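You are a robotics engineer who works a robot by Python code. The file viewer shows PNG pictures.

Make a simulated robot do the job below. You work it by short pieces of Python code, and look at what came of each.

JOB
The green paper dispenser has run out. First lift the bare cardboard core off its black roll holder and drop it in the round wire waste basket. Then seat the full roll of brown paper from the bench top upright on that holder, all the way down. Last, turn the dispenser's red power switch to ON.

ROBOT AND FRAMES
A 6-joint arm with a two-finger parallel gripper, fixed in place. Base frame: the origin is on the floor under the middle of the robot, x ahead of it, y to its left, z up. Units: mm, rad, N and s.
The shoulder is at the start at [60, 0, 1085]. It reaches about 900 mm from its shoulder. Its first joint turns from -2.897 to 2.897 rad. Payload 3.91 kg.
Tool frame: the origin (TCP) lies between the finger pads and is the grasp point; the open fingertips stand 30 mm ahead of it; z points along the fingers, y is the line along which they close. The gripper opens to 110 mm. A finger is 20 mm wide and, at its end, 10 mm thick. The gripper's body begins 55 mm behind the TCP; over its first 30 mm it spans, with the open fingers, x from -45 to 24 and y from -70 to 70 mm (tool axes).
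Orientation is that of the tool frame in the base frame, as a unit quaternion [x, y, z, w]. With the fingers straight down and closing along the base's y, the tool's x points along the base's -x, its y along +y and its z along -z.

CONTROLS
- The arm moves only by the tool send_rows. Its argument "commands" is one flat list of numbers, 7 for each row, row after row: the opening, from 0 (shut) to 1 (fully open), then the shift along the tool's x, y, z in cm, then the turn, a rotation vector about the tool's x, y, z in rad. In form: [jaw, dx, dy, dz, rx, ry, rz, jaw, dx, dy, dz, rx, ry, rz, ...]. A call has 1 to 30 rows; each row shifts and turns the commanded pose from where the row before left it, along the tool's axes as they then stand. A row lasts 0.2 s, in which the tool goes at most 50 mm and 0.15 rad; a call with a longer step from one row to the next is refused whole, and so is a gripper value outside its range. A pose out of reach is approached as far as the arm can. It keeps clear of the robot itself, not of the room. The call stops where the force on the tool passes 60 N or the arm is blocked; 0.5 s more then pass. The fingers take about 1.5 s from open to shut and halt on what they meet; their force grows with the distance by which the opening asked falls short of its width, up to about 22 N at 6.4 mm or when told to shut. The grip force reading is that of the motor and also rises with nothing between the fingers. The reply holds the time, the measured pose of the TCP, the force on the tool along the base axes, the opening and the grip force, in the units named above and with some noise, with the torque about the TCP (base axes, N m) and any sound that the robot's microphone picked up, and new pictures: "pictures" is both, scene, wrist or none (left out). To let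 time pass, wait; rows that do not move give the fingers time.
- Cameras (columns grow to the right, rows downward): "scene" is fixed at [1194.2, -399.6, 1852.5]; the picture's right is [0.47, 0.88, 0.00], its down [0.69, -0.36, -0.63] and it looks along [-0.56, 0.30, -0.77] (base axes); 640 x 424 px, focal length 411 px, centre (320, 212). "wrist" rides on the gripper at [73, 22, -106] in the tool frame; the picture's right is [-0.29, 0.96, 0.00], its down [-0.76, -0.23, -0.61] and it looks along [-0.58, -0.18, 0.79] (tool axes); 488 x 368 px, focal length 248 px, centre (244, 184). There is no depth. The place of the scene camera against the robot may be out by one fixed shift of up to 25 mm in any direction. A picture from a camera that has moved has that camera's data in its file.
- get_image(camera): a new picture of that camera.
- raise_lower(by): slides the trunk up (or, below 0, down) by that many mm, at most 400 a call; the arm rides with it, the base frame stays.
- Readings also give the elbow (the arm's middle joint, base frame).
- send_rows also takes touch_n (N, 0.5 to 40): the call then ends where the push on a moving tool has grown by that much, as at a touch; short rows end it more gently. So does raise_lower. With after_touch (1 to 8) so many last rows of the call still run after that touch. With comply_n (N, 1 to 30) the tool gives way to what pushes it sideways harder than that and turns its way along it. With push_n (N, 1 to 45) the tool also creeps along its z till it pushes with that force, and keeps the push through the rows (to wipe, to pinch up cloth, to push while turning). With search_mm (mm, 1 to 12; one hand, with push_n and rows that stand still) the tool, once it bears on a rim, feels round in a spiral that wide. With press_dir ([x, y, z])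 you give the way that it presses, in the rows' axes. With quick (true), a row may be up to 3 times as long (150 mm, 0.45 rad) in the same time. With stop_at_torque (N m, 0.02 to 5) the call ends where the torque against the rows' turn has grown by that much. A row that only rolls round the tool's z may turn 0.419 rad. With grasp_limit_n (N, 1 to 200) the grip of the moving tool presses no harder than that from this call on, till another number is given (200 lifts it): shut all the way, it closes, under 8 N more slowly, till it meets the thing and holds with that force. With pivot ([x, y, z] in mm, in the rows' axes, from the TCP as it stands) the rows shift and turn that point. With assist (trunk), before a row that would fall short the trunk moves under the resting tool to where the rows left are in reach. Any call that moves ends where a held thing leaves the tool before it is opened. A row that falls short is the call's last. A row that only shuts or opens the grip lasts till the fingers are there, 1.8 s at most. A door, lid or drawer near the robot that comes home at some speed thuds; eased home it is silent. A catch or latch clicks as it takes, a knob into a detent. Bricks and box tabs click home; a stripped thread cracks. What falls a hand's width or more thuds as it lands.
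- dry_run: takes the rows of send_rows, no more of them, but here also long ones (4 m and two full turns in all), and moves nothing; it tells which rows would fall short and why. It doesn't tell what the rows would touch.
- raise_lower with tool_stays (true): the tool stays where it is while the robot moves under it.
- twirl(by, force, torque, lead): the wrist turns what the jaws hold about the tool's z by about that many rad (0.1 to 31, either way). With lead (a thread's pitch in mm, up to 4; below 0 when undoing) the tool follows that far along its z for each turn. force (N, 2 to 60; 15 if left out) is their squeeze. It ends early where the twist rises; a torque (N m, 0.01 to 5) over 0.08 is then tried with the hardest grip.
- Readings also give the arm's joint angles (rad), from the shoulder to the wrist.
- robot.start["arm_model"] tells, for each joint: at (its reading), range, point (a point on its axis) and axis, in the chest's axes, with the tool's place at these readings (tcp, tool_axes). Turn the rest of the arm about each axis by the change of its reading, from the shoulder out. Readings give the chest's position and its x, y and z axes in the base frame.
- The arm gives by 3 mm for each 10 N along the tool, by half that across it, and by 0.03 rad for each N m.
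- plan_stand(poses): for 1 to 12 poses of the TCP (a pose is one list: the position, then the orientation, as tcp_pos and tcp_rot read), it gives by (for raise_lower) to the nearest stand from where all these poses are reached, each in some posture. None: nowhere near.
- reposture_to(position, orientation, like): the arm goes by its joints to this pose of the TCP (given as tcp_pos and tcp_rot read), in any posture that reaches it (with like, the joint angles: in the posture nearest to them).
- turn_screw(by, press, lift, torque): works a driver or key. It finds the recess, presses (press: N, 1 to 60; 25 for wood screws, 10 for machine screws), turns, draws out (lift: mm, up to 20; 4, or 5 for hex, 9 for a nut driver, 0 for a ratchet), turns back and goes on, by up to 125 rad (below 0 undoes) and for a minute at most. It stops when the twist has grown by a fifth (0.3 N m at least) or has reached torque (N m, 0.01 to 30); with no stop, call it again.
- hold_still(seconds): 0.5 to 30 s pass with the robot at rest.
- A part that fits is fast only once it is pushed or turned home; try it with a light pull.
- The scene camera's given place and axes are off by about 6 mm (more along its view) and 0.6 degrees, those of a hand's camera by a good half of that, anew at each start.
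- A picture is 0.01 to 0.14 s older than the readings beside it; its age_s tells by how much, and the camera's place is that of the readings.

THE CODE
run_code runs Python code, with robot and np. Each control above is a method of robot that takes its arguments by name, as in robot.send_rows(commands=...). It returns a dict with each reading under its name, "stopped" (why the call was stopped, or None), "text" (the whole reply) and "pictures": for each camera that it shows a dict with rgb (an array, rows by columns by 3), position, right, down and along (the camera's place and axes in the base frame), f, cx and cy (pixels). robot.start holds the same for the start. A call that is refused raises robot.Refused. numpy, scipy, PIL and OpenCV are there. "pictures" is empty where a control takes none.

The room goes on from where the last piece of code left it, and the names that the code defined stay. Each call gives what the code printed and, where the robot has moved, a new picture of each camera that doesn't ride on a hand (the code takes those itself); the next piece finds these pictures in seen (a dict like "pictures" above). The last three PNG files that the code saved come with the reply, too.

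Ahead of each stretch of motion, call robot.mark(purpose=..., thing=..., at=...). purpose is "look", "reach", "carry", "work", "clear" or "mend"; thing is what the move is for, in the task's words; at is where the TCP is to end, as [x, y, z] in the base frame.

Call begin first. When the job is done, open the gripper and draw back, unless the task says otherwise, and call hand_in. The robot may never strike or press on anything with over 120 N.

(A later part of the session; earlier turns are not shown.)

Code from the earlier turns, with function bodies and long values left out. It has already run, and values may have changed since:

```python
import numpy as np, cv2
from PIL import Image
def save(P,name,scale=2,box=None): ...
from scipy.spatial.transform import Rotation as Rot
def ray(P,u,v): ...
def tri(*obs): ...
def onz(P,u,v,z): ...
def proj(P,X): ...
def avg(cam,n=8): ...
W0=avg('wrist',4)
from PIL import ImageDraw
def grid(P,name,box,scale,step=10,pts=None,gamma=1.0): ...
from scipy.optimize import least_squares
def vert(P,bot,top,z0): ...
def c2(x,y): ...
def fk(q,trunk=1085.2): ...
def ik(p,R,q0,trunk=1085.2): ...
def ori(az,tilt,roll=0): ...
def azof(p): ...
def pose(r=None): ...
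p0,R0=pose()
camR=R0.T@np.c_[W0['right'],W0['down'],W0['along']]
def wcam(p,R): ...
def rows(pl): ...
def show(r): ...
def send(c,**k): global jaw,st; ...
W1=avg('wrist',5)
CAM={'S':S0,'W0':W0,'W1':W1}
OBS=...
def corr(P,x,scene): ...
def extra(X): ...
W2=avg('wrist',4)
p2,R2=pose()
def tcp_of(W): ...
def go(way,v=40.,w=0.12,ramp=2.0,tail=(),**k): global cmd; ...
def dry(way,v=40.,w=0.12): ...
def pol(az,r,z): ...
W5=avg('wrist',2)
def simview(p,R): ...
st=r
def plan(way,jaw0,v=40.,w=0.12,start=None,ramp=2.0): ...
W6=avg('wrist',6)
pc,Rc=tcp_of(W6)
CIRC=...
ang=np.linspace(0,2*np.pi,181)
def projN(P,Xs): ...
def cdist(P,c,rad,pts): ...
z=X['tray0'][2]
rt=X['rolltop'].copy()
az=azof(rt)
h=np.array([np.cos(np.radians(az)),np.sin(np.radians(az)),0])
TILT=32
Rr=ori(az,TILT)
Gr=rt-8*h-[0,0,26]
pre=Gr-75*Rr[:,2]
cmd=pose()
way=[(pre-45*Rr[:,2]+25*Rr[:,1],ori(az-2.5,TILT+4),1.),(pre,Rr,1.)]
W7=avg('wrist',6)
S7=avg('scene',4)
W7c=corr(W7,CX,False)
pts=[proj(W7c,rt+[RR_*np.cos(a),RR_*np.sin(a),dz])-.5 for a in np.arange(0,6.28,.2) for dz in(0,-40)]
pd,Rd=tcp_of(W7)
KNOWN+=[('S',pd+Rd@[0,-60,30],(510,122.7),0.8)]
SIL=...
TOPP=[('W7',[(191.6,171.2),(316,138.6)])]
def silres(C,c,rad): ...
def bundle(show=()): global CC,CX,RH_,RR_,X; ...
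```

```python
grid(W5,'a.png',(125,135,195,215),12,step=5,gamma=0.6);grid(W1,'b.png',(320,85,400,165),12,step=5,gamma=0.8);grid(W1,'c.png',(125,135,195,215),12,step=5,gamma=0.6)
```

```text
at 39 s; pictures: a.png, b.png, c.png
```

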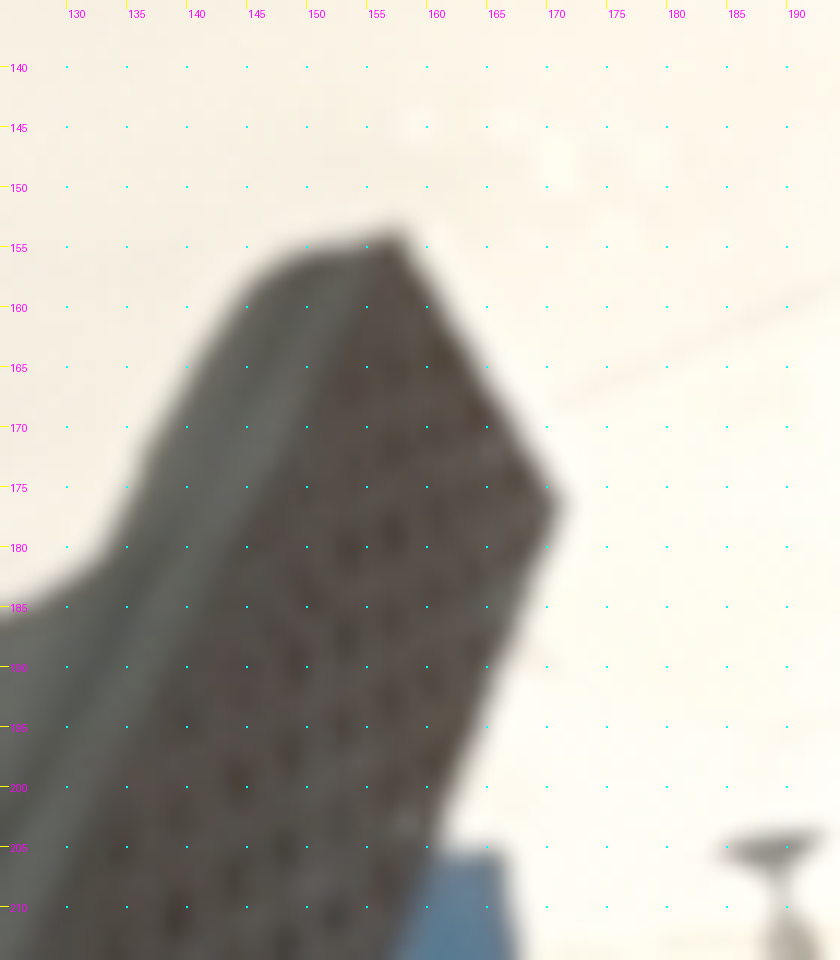

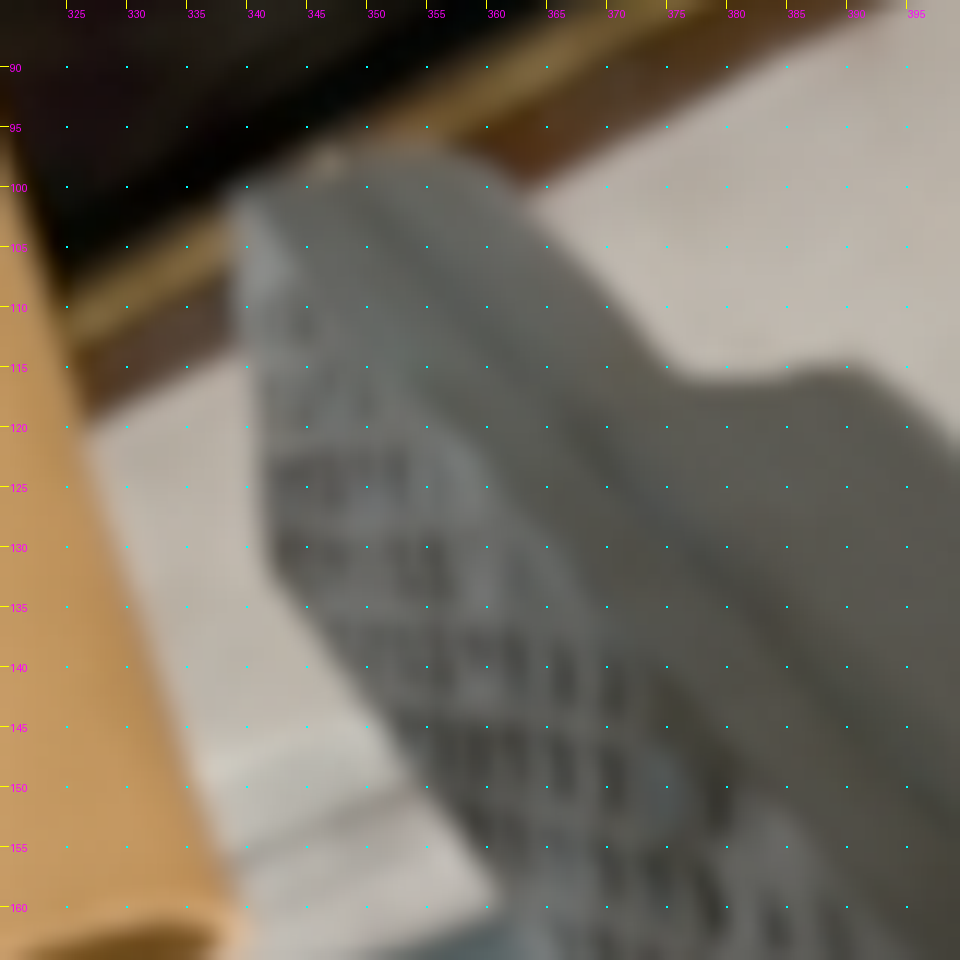

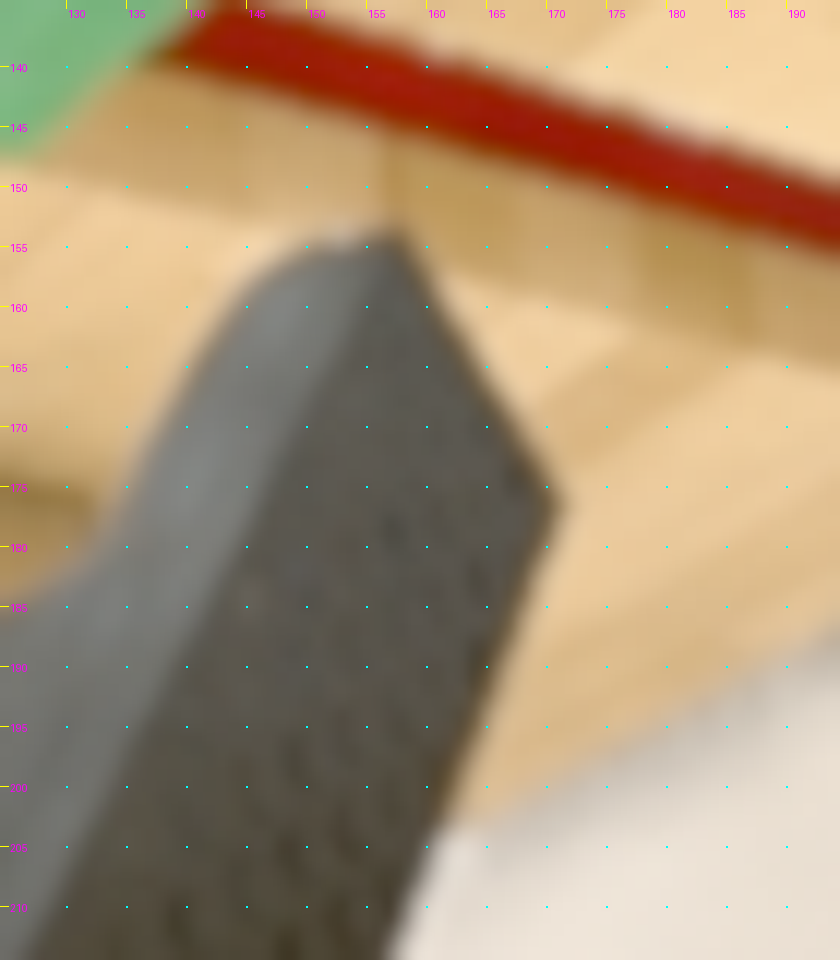

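```python
print([ (Rx.T@(W['position']-px)).round(1) for (px,Rx),W in[((p0,R0),W0),((p2,R2),W2),(pose(),W7)]])
camp=np.array([72.8,21.9,-105.7])
pa,Ra=tcp_of(W1);pb,Rb=tcp_of(W2);pc,Rc=tcp_of(W6);pd,Rd=tcp_of(W7)
KNOWN=[('S',pa+Ra@[0,-60,30],(371,119),0.8),('S',pa+Ra@[0,60,30],(402.8,98),0.8),('S',pb+Rb@[0,-49,30],(461.2,169),0.8),('S',pb+Rb@[0,49,30],(479.7,147.5),0.8),
('S',pc+Rc@[0,60,30],(459,90),0.9),('S',pd+Rd@[0,-60,30],(510,122.7),0.8)]
for k,(p_,R_) in {'W7':(pd,Rd),'W6':(pc,Rc),'W1':(pa,Ra),'W2':(pb,Rb)}.items():
    for t,uv in[([10,-55,30],(157.7,153)),([-10,-55,30],(171.8,176.5)),([10,55,30],(338.8,100.8)),([-10,55,30],(341.8,132))]:
        KNOWN.append((k,p_+R_@np.array(t,float),uv,1.5))
bundle(('tray','roll','core'))
print('roll in tool',Rd.T@(X['rolltop']-pd),pd)
```

```text
[array([  72.4,   21.7, -105.2]), array([  72.1,   21.8, -105.9]), array([  74.3,   20.9, -106.6])]
cam [-2.01  6.46 19.04  0.27  0.22 -0.75 -3.21  1.62  2.94 -0.7   0.32  0.65] cost 29.691197080418693 roll R,H 49.68114612784803 158.78500023882572
tray0 [ 665.7  325.4 1015.7] [1.1 0.7 0.9] {'S': [1.1, -0.0], 'W1': [0.4, 0.3], 'W6': [-0.3, -0.3]}
tray1 [ 751.4  411.4 1015.8] [1.4 0.9 0.9] {'S': [-0.3, 0.4], 'W1': [0.3, -0.8], 'W6': [0.6, -0.1]}
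tray3 [ 751.5  239.9 1015.7] [1.3 0.8 0.9] {'S': [0.7, -0.0], 'W1': [-0.0, 0.3], 'W6': [-0.4, -0.0]}
tray3b [751.6 239.9 999.9] [1.3 0.8 1. ] {'S': [0.6, -0.2], 'W1': [0.0, -0.3], 'W6': [-0.3, -0.2]}
tray0b [665.7 325.5 999.9] [1.1 0.7 1. ] {'W1': [-0.1, -0.3], 'W6': [-0.0, 0.3]}
tray2 [ 837.3  326.  1015.7] [1.5 1.  0.9] {'S': [-0.0, 0.3], 'W6': [-0.5, 0.6]}
tray2b [837.3 326.  999.8] [1.5 1.  1. ] {'S': [-0.4, -0.4]}
coretop [ 746.   281.6 1165.3] [1.5 0.7 0.6] {'S': [0.0, -0.1], 'W1': [0.5, 0.3], 'W2': [-0.3, -0.2]}
rolltop [ 559.2  642.1 1058.9] [1.  1.1 0.6] {'S': [-0.2, -0.0], 'W6': [-0.4, 0.1]}
{(0, 'S'): [-0.1, 0.1], (1, 'S'): [0.0, 0.0], (2, 'S'): [0.4, -0.2], (3, 'S'): [0.5, 0.2], (4, 'S'): [-0.7, 0.4], (5, 'S'): [-0.4, -0.1], (6, 'W7'): [0.6, -0.2], (7, 'W7'): [1.3, 0.9], (8, 'W7'): [-0.0, -0.1], (9, 'W7'): [-0.8, 0.7], (10, 'W6'): [0.6, -0.7], (11, 'W6'): [1.3, 0.4], (12, 'W6'): [-0.2, -0.8], (13, 'W6'): [-0.9, -0.0], (14, 'W1'): [-0.4, -0.4], (15, 'W1'): [0.4, 0.7], (16, 'W1'): [-1.0, -0.4], (17, 'W1'): [-1.7, 0.4], (18, 'W2'): [0.5, -0.4], (19, 'W2'): [1.2, 0.8], (20, 'W2'): [-0.1, -0.4], (21, 'W2'): [-0.8, 0.4], (100, 'W6'): [-0.2, 0.3, 0.7, -0.1, -0.3, -0.6, -0.7, -0.0, 0.6, 0.4, -0.2], (101, 'S'): [0.2, 0.1, 0.5, 0.1, 0.2], (102, 'S'): [-0.4, 0.3, 0.1, -0.4], (200, 'sil'): [-0.5, -0.3, 0.4, -0.2, -0.1, 0.2, 0.7, -0.2, 0.4, 0.2, 0.4, 0.3]}
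tray centre [ 751.48  325.7  1015.71] side 121.40555564445533
roll in tool [-30.27  -3.74  65.09] [ 512.82  588.05 1068.32]
at 39 s; pictures: none, as the robot has not moved
```

```python
for i in range(4):
    g=robot.get_image(camera='wrist');W=g['pictures']['wrist'];p_,R_=tcp_of(W);print(p_,np.degrees(np.arctan2(R_[1,2],R_[0,2])),-np.degrees(np.arcsin(R_[2,2])),R_[2,1])
print(g['text'],g['taken'])
print(pose()[0],cmd[0],pd,Rot.from_matrix(Rd@cmd[1].T).as_rotvec()*1000, np.linalg.norm(camR,axis=0))
print(fk(st['joint angles'],1058.7)[0])
```

```text
[ 512.82  588.05 1068.32] 52.29221987137554 32.47858760424501 -0.0026679126010863137
[ 512.82  588.05 1068.32] 52.29221987137554 32.47858760424501 -0.0026679126010863137
[ 512.82  588.05 1068.32] 52.29221987137554 32.47858760424501 -0.0026679126010863137
[ 512.82  588.05 1068.32] 52.29221987137554 32.47858760424501 -0.0026679126010863137
taken 
[ 512.9  590.  1069. ] [ 513.43  589.88 1068.24] [ 512.82  588.05 1068.32] [-8.27  3.02 -1.08] [1. 1. 1.]
[ 511.61  587.29 1069.35]
at 39 s; pictures: none, as the robot has not moved
```

```python
rt=X['rolltop'].copy();az=azof(rt);h=np.array([np.cos(np.radians(az)),np.sin(np.radians(az)),0])
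Rr=ori(az,TILT);Gr=rt-8*h-[0,0,26]
cmd=((pd+cmd[0])/2,cmd[1])
print(Gr,Rd.T@(Gr-pd))
robot.mark(purpose='reach',thing='full roll of brown paper',at=Gr.round().tolist())
r=go([(Gr-45*Rr[:,2],Rr,1.),(Gr,Rr,1.)],v=18,tail=[1.0,0.0],grasp_limit_n=200)
W8=avg('wrist',4);S8=avg('scene',6)
print(tcp_of(W8)[0])
grid(W8,'a.png',(60,0,440,260),3,step=20);grid(S8,'c.png',(460,70,560,180),9)
```

```text
[ 554.32  635.81 1032.9 ] [-4.04 -3.64 72.31]
9 rows
t 41.8 stopped None p [ 553.4  637.5 1032.7] az 52.2 tilt 32.2 y_z 0.002 F [1.3, 3.7, 1.0] T [0.0, 0.05, -0.05] w 97.0 g 21.6 q [-0.911, 1.094, 0.0, 0.719, -0.003, 0.316, 0.007] chest 1058.7
   err [-0.92  1.69 -0.2 ] rot err [-1.  4. -1.]
[ 553.41  635.84 1033.05]
at 42 s; pictures: scene, a.png, c.png
```

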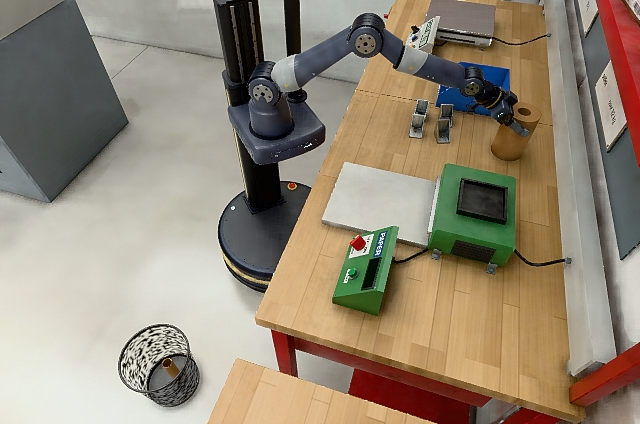

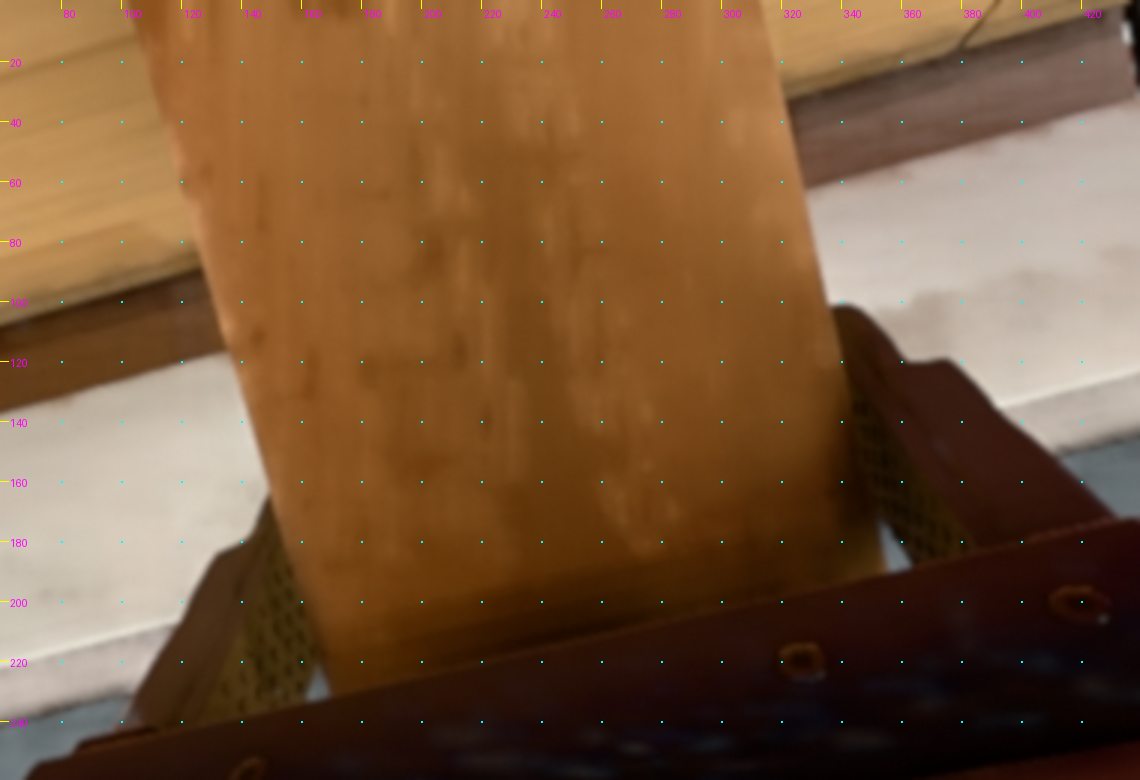

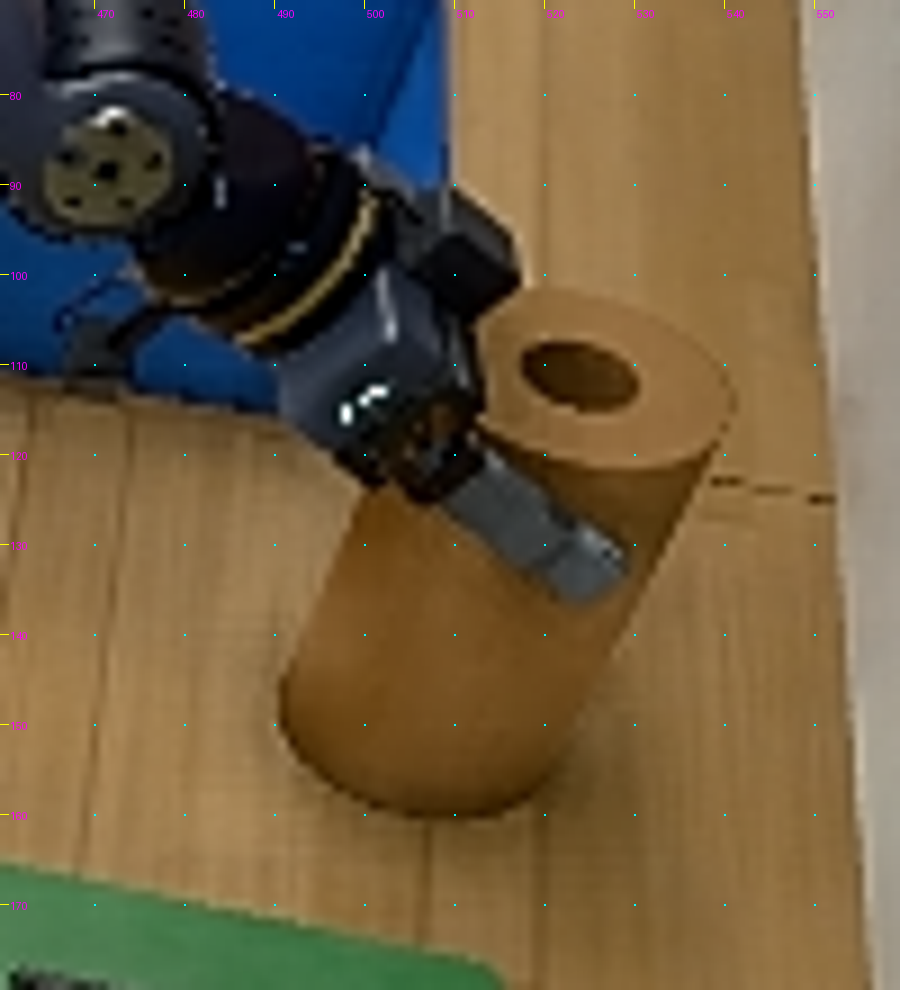

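```python
pg=(pose()[0]+tcp_of(W8)[0])/2;Rgm=pose()[1]
roll_t=Rgm.T@(rt-pg);print('roll top in tool',roll_t)
robot.mark(purpose='carry',thing='full roll of brown paper',at=(Gr+[0,0,70]).round().tolist())
r=go([(Gr+[0,0,70],Rr,0.)],v=20)
W9=avg('wrist',4);S9=avg('scene',6)
print(tcp_of(W9)[0])
grid(W9,'a.png',(60,0,440,260),3,step=20);grid(S9,'c.png',(460,50,570,170),9)
```

```text
roll top in tool [-26.22  -1.19  -7.19]
6 rows
t 44.0 stopped None p [ 552.4  636.7 1103.8] az 52.0 tilt 32.4 y_z 0.002 F [-0.8, -0.3, -7.7] T [-0.07, 0.03, -0.04] w 96.9 g 22.1 q [-0.911, 1.028, 0.0, 0.627, -0.003, 0.48, 0.005] chest 1059.0
   err [-1.92  0.89  0.9 ] rot err [-3.  6. -4.]
[ 553.11  635.78 1103.86]
at 44 s; pictures: scene, a.png, c.png
```

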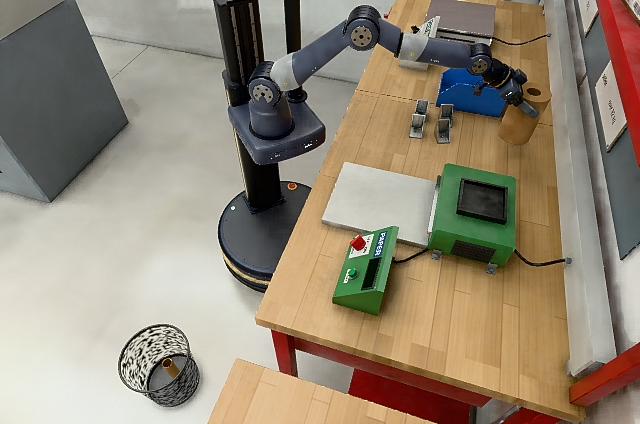

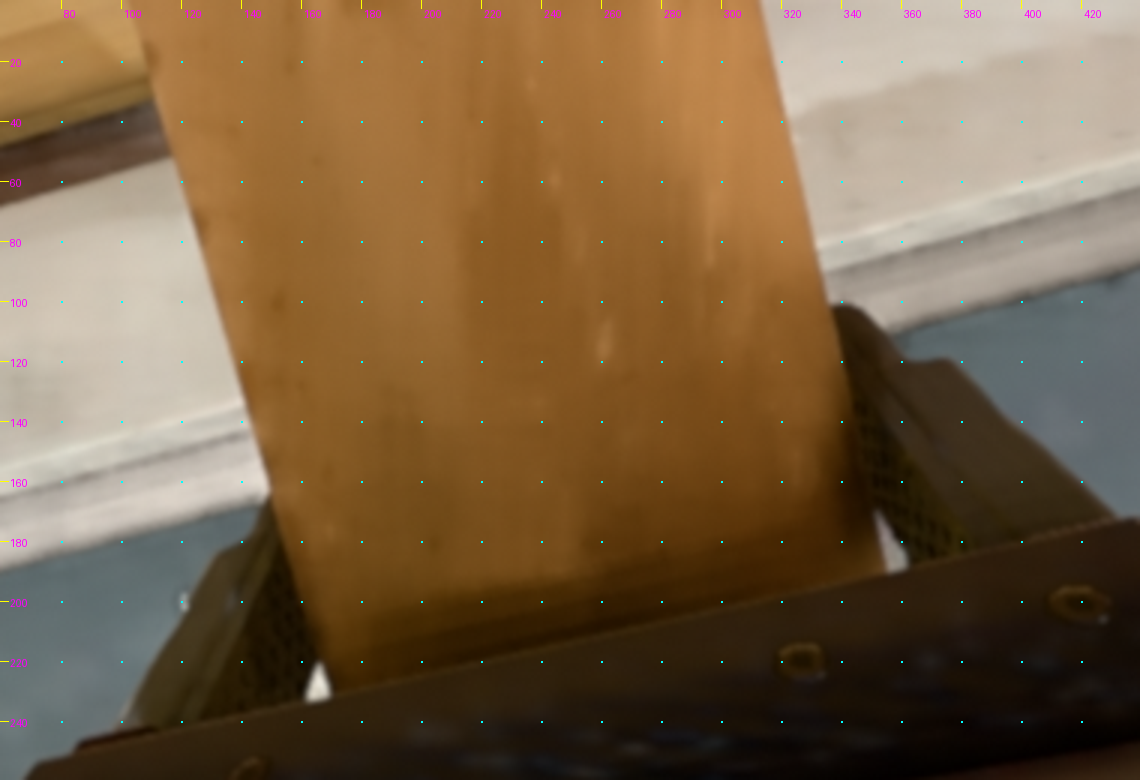

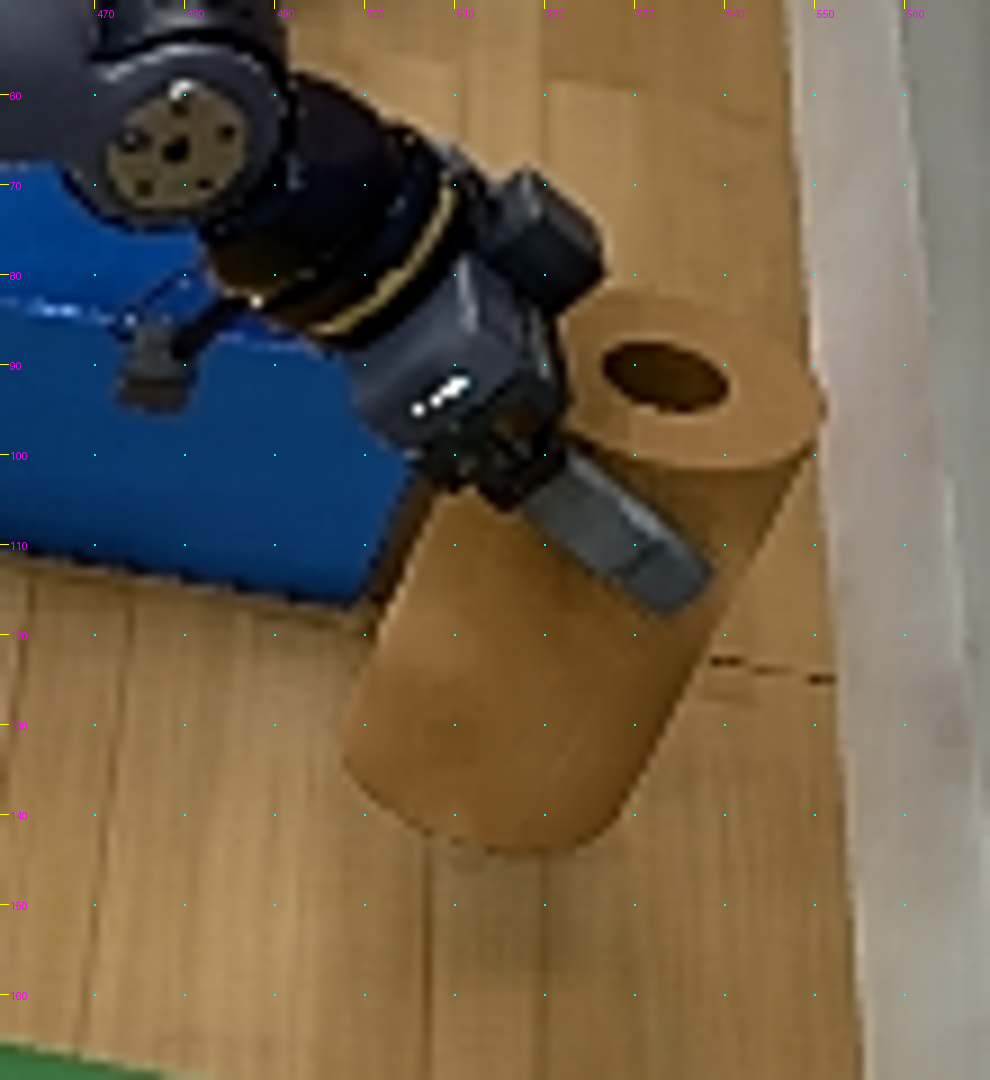

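```python
roll_t[1]=0;bot_t=roll_t+Rgm.T@np.array([0,0,-RH_])
tc=np.mean([X['tray%d'%i] for i in range(4)],0);azt=azof(tc);Rt=ori(azt,TILT)
H=tc+[0,0,10]-Rt@bot_t;print(tc,H,bot_t)
rad=np.hypot(H[0]-60,H[1])
way=[(pol(45,792,1178),ori(45,TILT),0.),(pol(35,770,1192),ori(35,TILT),0.),(pol(azt+1.2,rad,1184),ori(azt+1.2,TILT),0.),(H,Rt,0.)]
dry(way,v=28)
robot.mark(purpose='carry',thing='full roll of brown paper',at=H.round().tolist())
r=go(way,v=28,ramp=3)
W10=avg('wrist',4);S10=avg('scene',10)
ph,Rh=tcp_of(W10);print(ph)
Sc=CC['S'];bc=ph+Rh@bot_t;tp=ph+Rh@roll_t;print('pred bottom',bc,'top',tp)
pts=[proj(Sc,c+[rr*np.cos(a),rr*np.sin(a),0])-.5 for a in np.arange(0,6.28,.2) for c,rr in((bc,RR_),(tp,RR_),(tp,18))]
grid(W10,'a.png',(0,0,488,260),2.5,step=20);grid(S10,'c.png',(445,125,535,235),11,pts=pts,gamma=.7);grid(S10,'b.png',(445,125,535,235),11,gamma=.7)
```

```text
[ 751.48  325.7  1015.71] [ 743.81  322.43 1158.45] [108.15  -0.31  77.41]
17 rows every row is in reach
18 rows
t 48.2 stopped None p [ 741.5  323.4 1159. ] az 25.4 tilt 32.5 y_z 0.001 F [-0.2, 0.5, -8.9] T [-0.02, 0.04, -0.02] w 96.9 g 21.9 q [-0.44, 0.826, 0.0, 0.829, 0.003, 0.48, -0.003] chest 1059.0
   err [-2.31  0.97  0.55] rot err [-3.  9.  2.]
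[ 741.48  322.64 1159.06]
pred bottom [ 748.2   325.29 1026.26] top [ 748.72  326.07 1185.05]
at 48 s; pictures: scene, a.png, c.png, b.png
```

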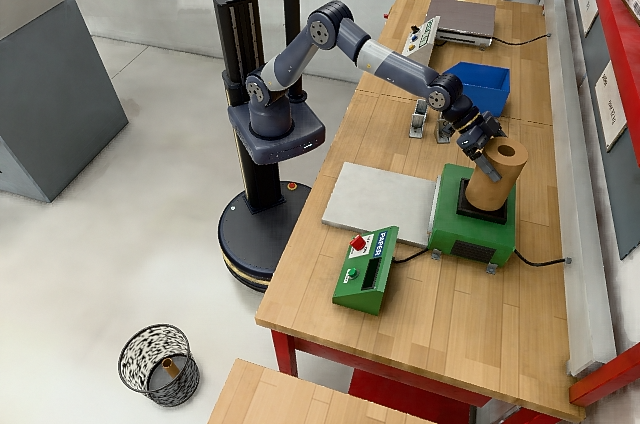

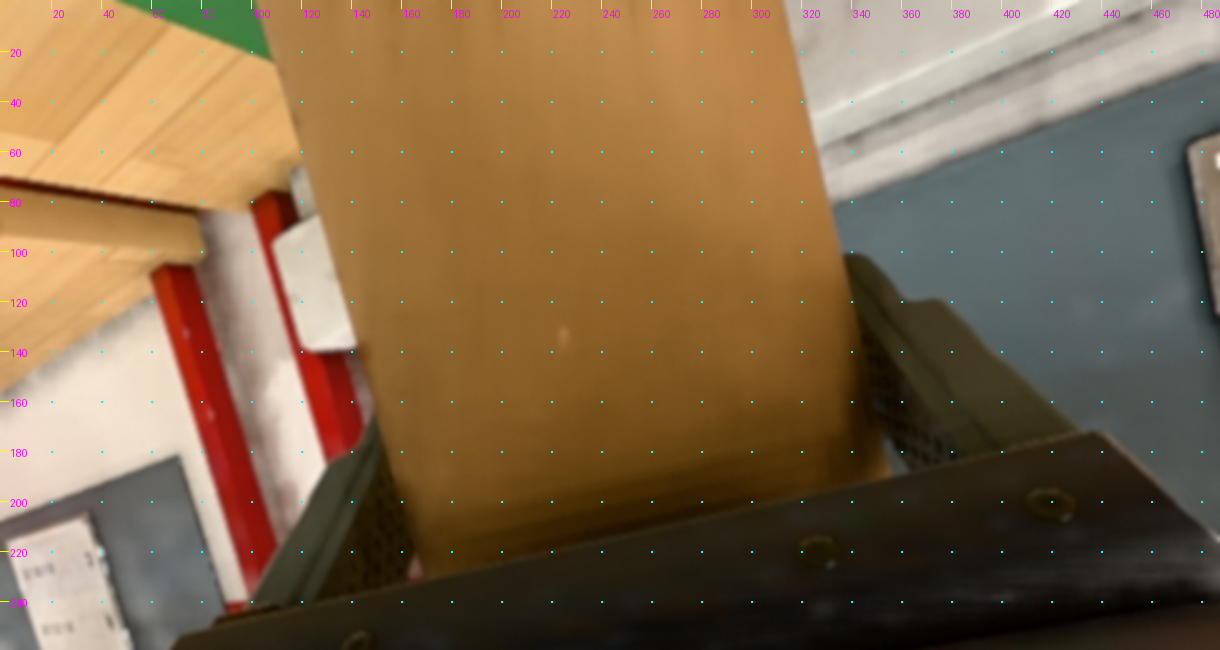

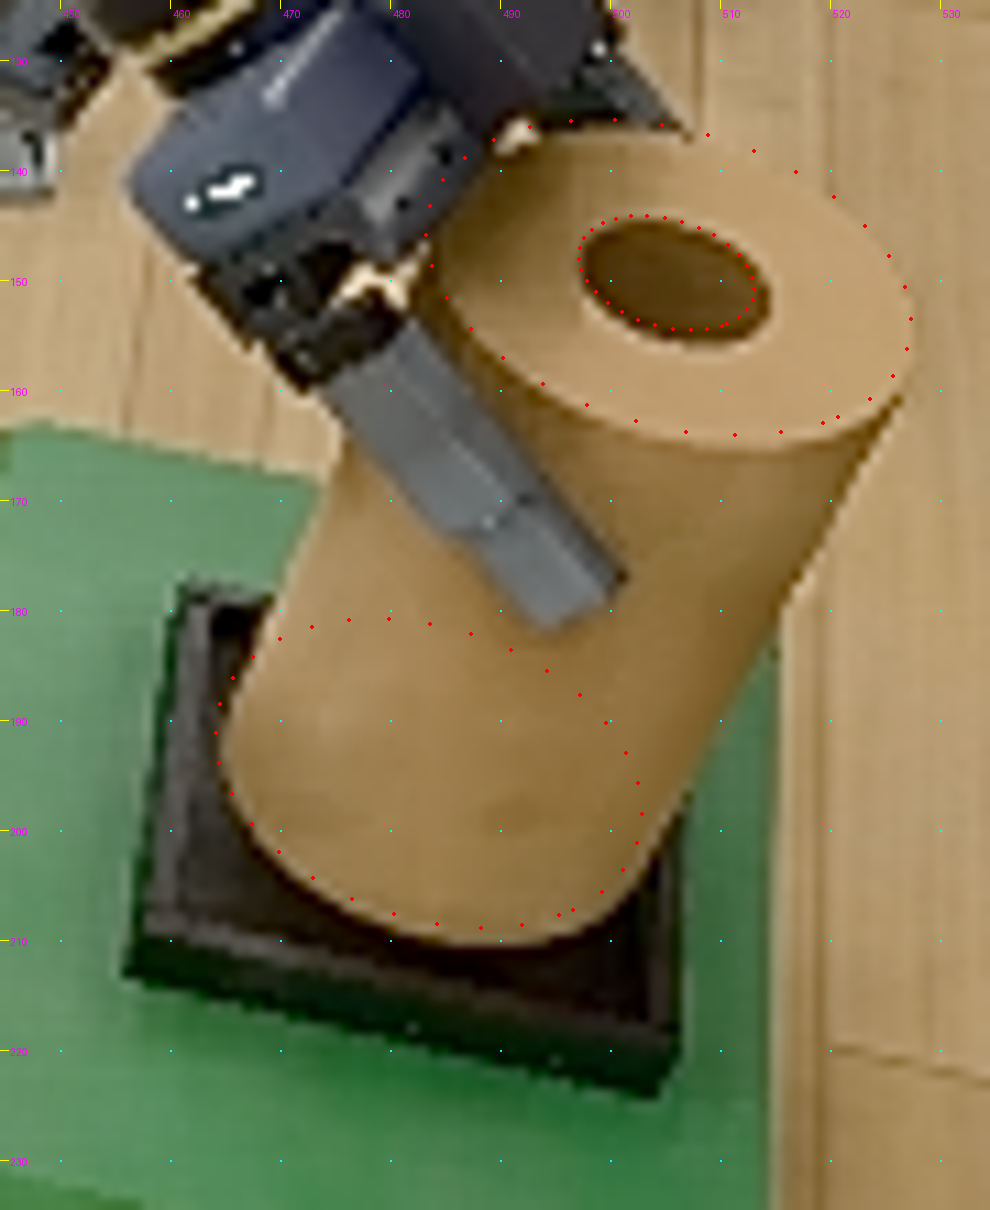

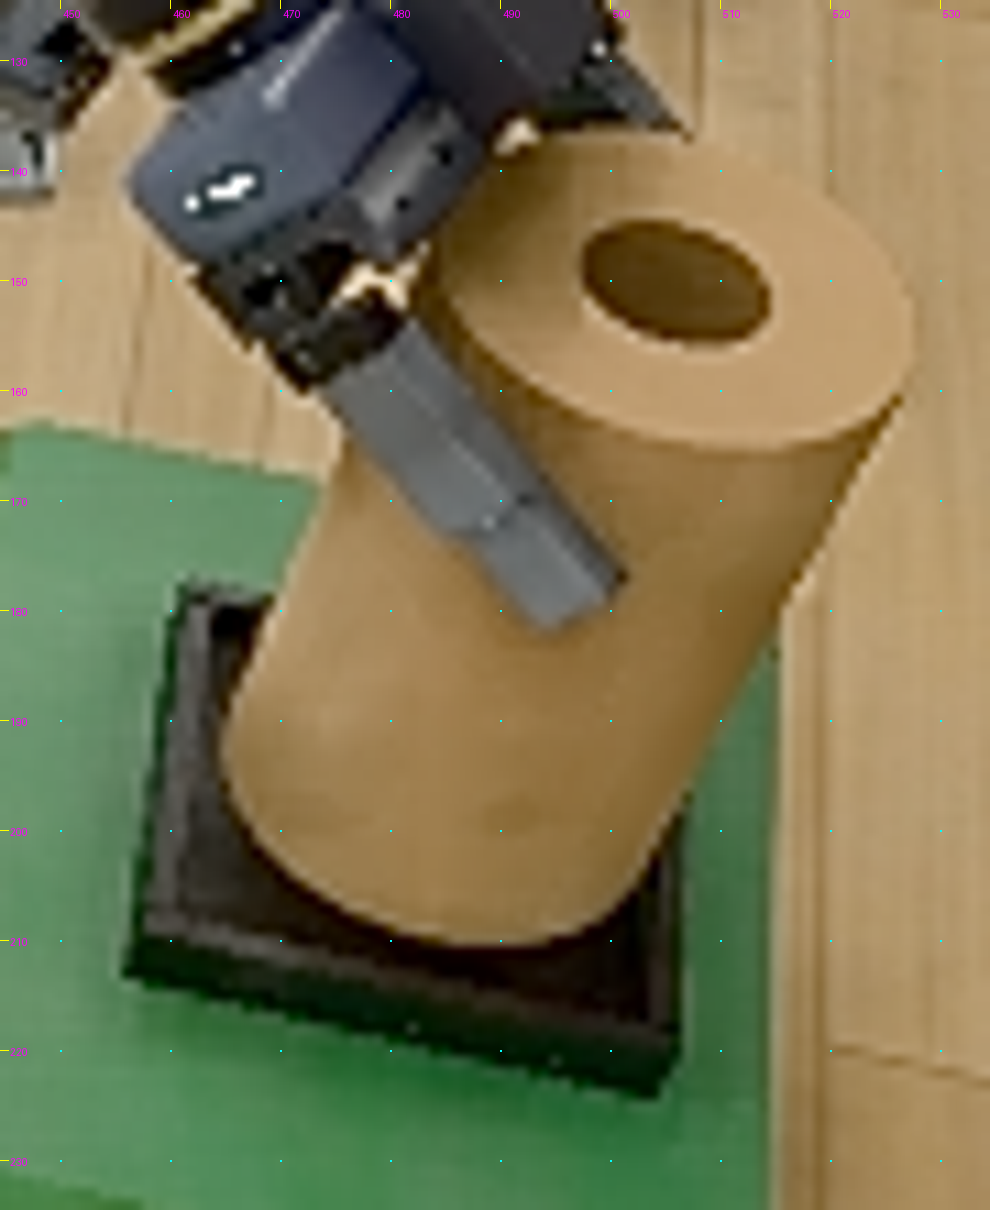

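```python
def fitc(P,pts,z,rad):
    s=least_squares(lambda c:cdist(P,np.r_[c,z],rad,pts),[750,325]);return s.x,s.fun.round(1)
print(fitc(Sc,[(464.7,192),(466.2,198),(470,203.5),(480,209.2),(490,210.5),(498,208.2),(502.3,204.8)],1026,RR_),onz(Sc,506.4,150.6,1185))
robot.mark(purpose='carry',thing='full roll of brown paper',at=[743,323,1136])
Rm=cmd[1];c=[]
steps=[[0.6,0.2,-3],[0.6,0.2,-3]]+[[0,0,-2]]*12
for d in steps: c+=[0.0]+list(Rm.T@np.array(d,float)/10)+[0,0,0]
r=send([float(x) for x in c],touch_n=5)
print(r['text'])
S11=avg('scene',10);print(tcp_of(avg('wrist',1))[0])
grid(S11,'b.png',(445,125,535,235),11,gamma=.6)
```

```text
(array([753.19, 323.05]), array([-0. , -0.2,  0.2,  0.2, -0. , -0.3,  0.1])) [ 751.78  325.8  1185.  ]
t 51.2 stopped stopped in row 12: the force on the tool changed by as much as was asked; the commanded pose now lies on the row's line, as far along as the tool got p [ 745.1  321.5 1138.6] az 25.4 tilt 32.2 y_z 0.000 F [-1.1, 0.3, -5.5] T [0.06, -0.05, 0.04] w 96.9 g 21.2 q [-0.438, 0.845, 0.0, 0.859, 0.009, 0.428, -0.009] chest 1058.9
t: 51.2
tcp_pos: [745.1, 321.5, 1138.6]
tcp_rot: [-0.192, 0.854, 0.106, 0.471]
wrist_force: [-1.1, 0.3, -5.5]
torque: [0.06, -0.05, 0.04]
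width: 96.9
grip_force: 21.2
joint angles: [-0.438, 0.845, 0.0, 0.859, 0.009, 0.428, -0.009]
elbow: [291.0, 107.9, 1324.2]
joints allow a turn about the tool's z of: [2.967, -2.967]
trunk travel left (down, up): [-499.0, 91.0]
chest position: [0.2, 0.7, 1058.9]
chest axes: [[1.0, 0.0, -0.0015], [0.0, 1.0, -0.0013], [0.0015, 0.0013, 1.0]]
stopped in row 12: the force on the tool changed by as much as was asked; the commanded pose now lies on the row's line, as far along as the tool got
[ 744.07  321.13 1138.3 ]
at 51 s; pictures: scene, b.png
```

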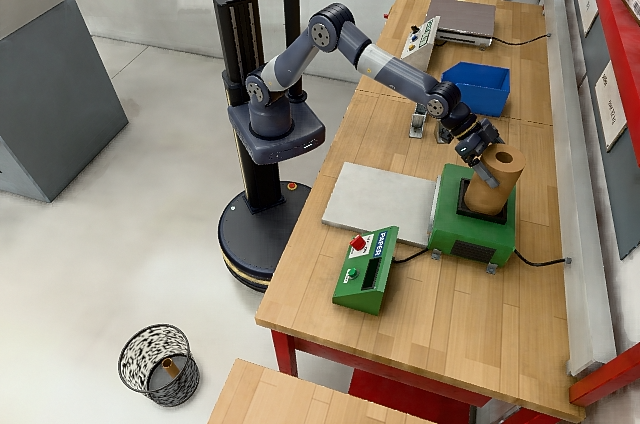

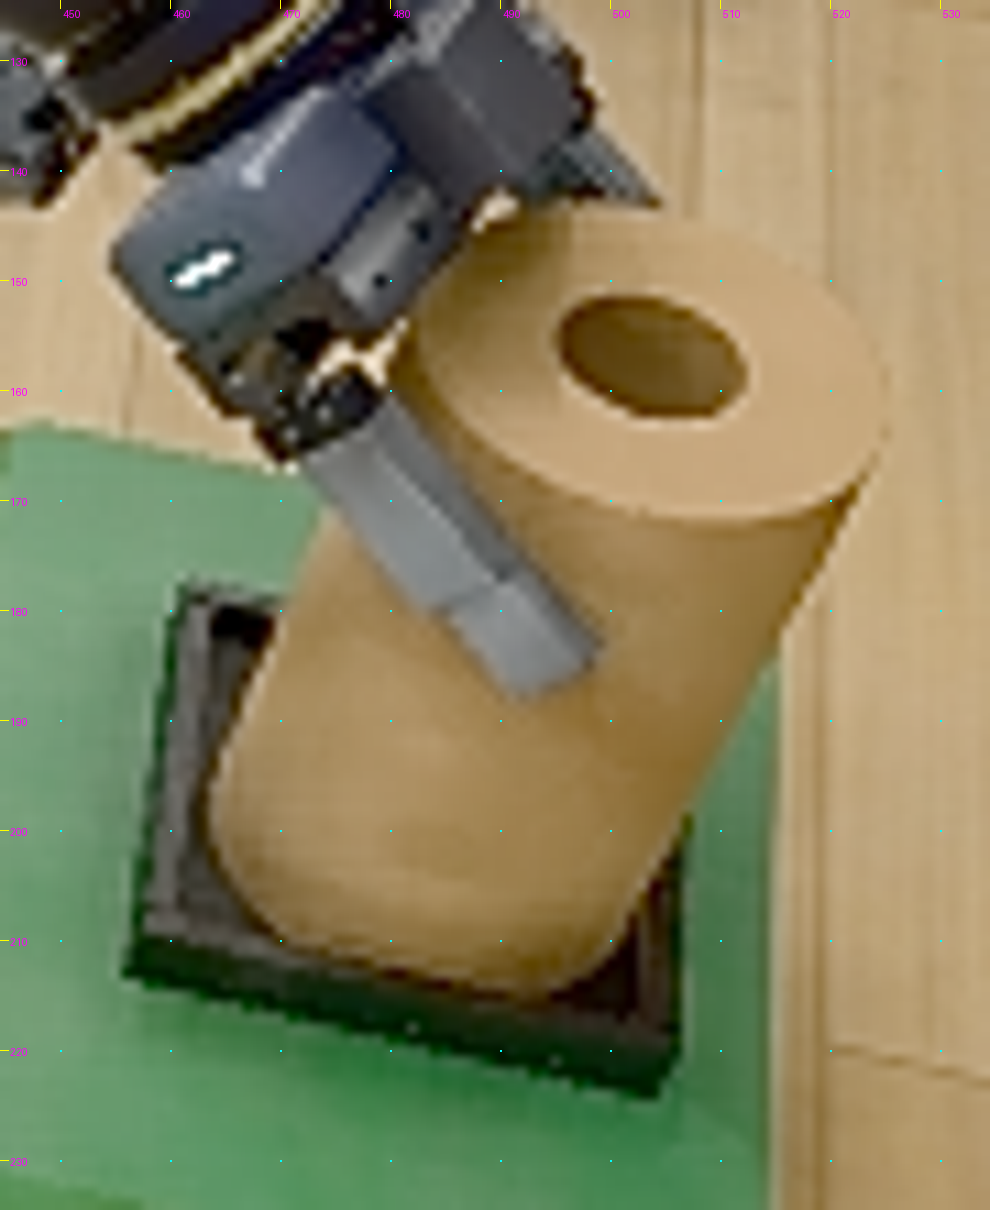

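```python
c=[]
for d in [[0,0,-1.2],[0,0,-1.2],[0,0,0],[0,0,0],[0,0,0]]: c+=[0.0]+list(Rm.T@np.array(d,float)/10)+[0,0,0]
r=send([float(x) for x in c]);print(r.get('mean force'))
print({k:X[k] for k in X if k[:3] in('lab','sc_','but')})
```

```text
t 52.2 stopped None p [ 745.   321.5 1138.6] az 25.4 tilt 32.2 y_z 0.000 F [2.1, 0.2, 2.9] T [-0.07, 0.15, -0.11] w 96.9 g 21.8 q [-0.438, 0.846, 0.0, 0.857, 0.009, 0.428, -0.009] chest 1058.8
[1.97, 0.3, 1.15]
{'lab_ul': array([696.67,  22.24, 981.32]), 'lab_ur': array([743.9 , -24.46, 981.36]), 'lab_lr': array([708.3 , -59.54, 937.17]), 'sc_ul': array([ 720.5 ,   49.71, 1015.06]), 'sc_ur': array([ 844.07,  -74.74, 1015.07]), 'sc_lr': array([ 782.36, -138.  ,  933.26]), 'sc_ll': array([657.1 , -13.3 , 933.28]), 'button': array([764.11, -83.39, 971.55])}
at 52 s; pictures: scene
```

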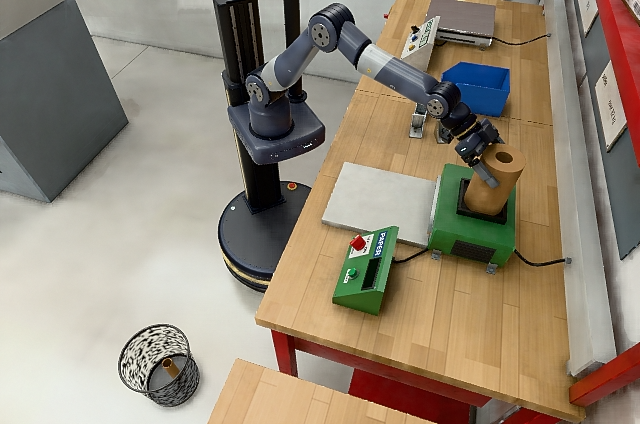

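```python
pu=(X['sc_ur']-X['sc_ul']+X['sc_lr']-X['sc_ll']);pu/=np.linalg.norm(pu)
pv=(X['sc_ul']-X['sc_ll']+X['sc_ur']-X['sc_lr']);pv-=pu*(pu@pv);pv/=np.linalg.norm(pv);pn=np.cross(pu,pv)
PO=(X['lab_ul']+X['lab_lr'])/2;PM=np.c_[pu,pv,pn];print(PM,PO)
def onp(P,u,v,hh=0):
    o,d=ray(P,u+.5,v+.5);x=o+d*((PO+hh*pn-o)@pn)/(d@pn);return (PM.T@(x-PO)).round(1)
C1=CC['W1'];CS=CC['S']
for n,a,b in[('mark out',(110.7,65.6),(358.3,234.3)),('mark in',(102.3,63.6),(354.6,237.6)),('tail',(92.5,61.5),(350,242.3))]:
    x,e=tri((C1,a[0]+.5,a[1]+.5),(CS,b[0]+.5,b[1]+.5));print(n,PM.T@(x-PO),e)
print('OFF',onp(C1,129.3,62.3),onp(CS,368.3,238.5),'ON',onp(C1,119.5,76),onp(CS,364.3,249.3),'POWER',onp(C1,102.3,43.5),'button',PM.T@(X['button']-PO))
def rect(P,name,hh=0,half=50,s=9):
    g=(np.arange(2*half*s)+.5)/s-half;U,V=np.meshgrid(g,-g)
    Xs=PO+hh*pn+U.reshape(-1,1)*pu+V.reshape(-1,1)*pv;uv=(projN(P,Xs)-.5).reshape(len(g),len(g),2).astype(np.float32)
    im=cv2.remap(np.array(P['rgb'],np.float32),uv[...,0],uv[...,1],cv2.INTER_CUBIC);im=Image.fromarray(np.clip(im,0,255).astype(np.uint8));d=ImageDraw.Draw(im)
    for a in range(-half+10,half,10):
        d.text(((a+half)*s,2),str(a),fill=(255,0,255));d.text((2,(half-a)*s),str(a),fill=(255,0,255))
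        for b in range(-half+10,half,10): d.ellipse([(a+half)*s-1,(half-b)*s-1,(a+half)*s+1,(half-b)*s+1],fill=(0,255,255))
    if name: im.save(name)
    return np.array(im)
Image.fromarray(np.hstack([rect(C1,None,0,s=7),rect(CS,None,0,s=7)])).save('a.png')
Image.fromarray(np.hstack([rect(C1,None,28,s=7),rect(CS,None,28,s=7)])).save('b.png')
```

```text
[[ 0.71  0.52 -0.48]
 [-0.71  0.52 -0.48]
 [-0.    0.68  0.74]] [702.49 -18.65 959.24]
mark out [-11.48  11.69  29.14] [0.6, 0.6]
mark in [-2.63  2.13 29.92] [0.0, 0.0]
tail [ 9.54 -9.87 29.82] [0.3, 0.3]
OFF [-18.1  18.3  -0. ] [-17.8  19.7   0. ] ON [16.3 18.4  0. ] [16.6 16.8 -0. ] POWER [ -0.9 -26.    0. ] button [89.35  6.76 10.51]
at 52 s; pictures: a.png, b.png
```

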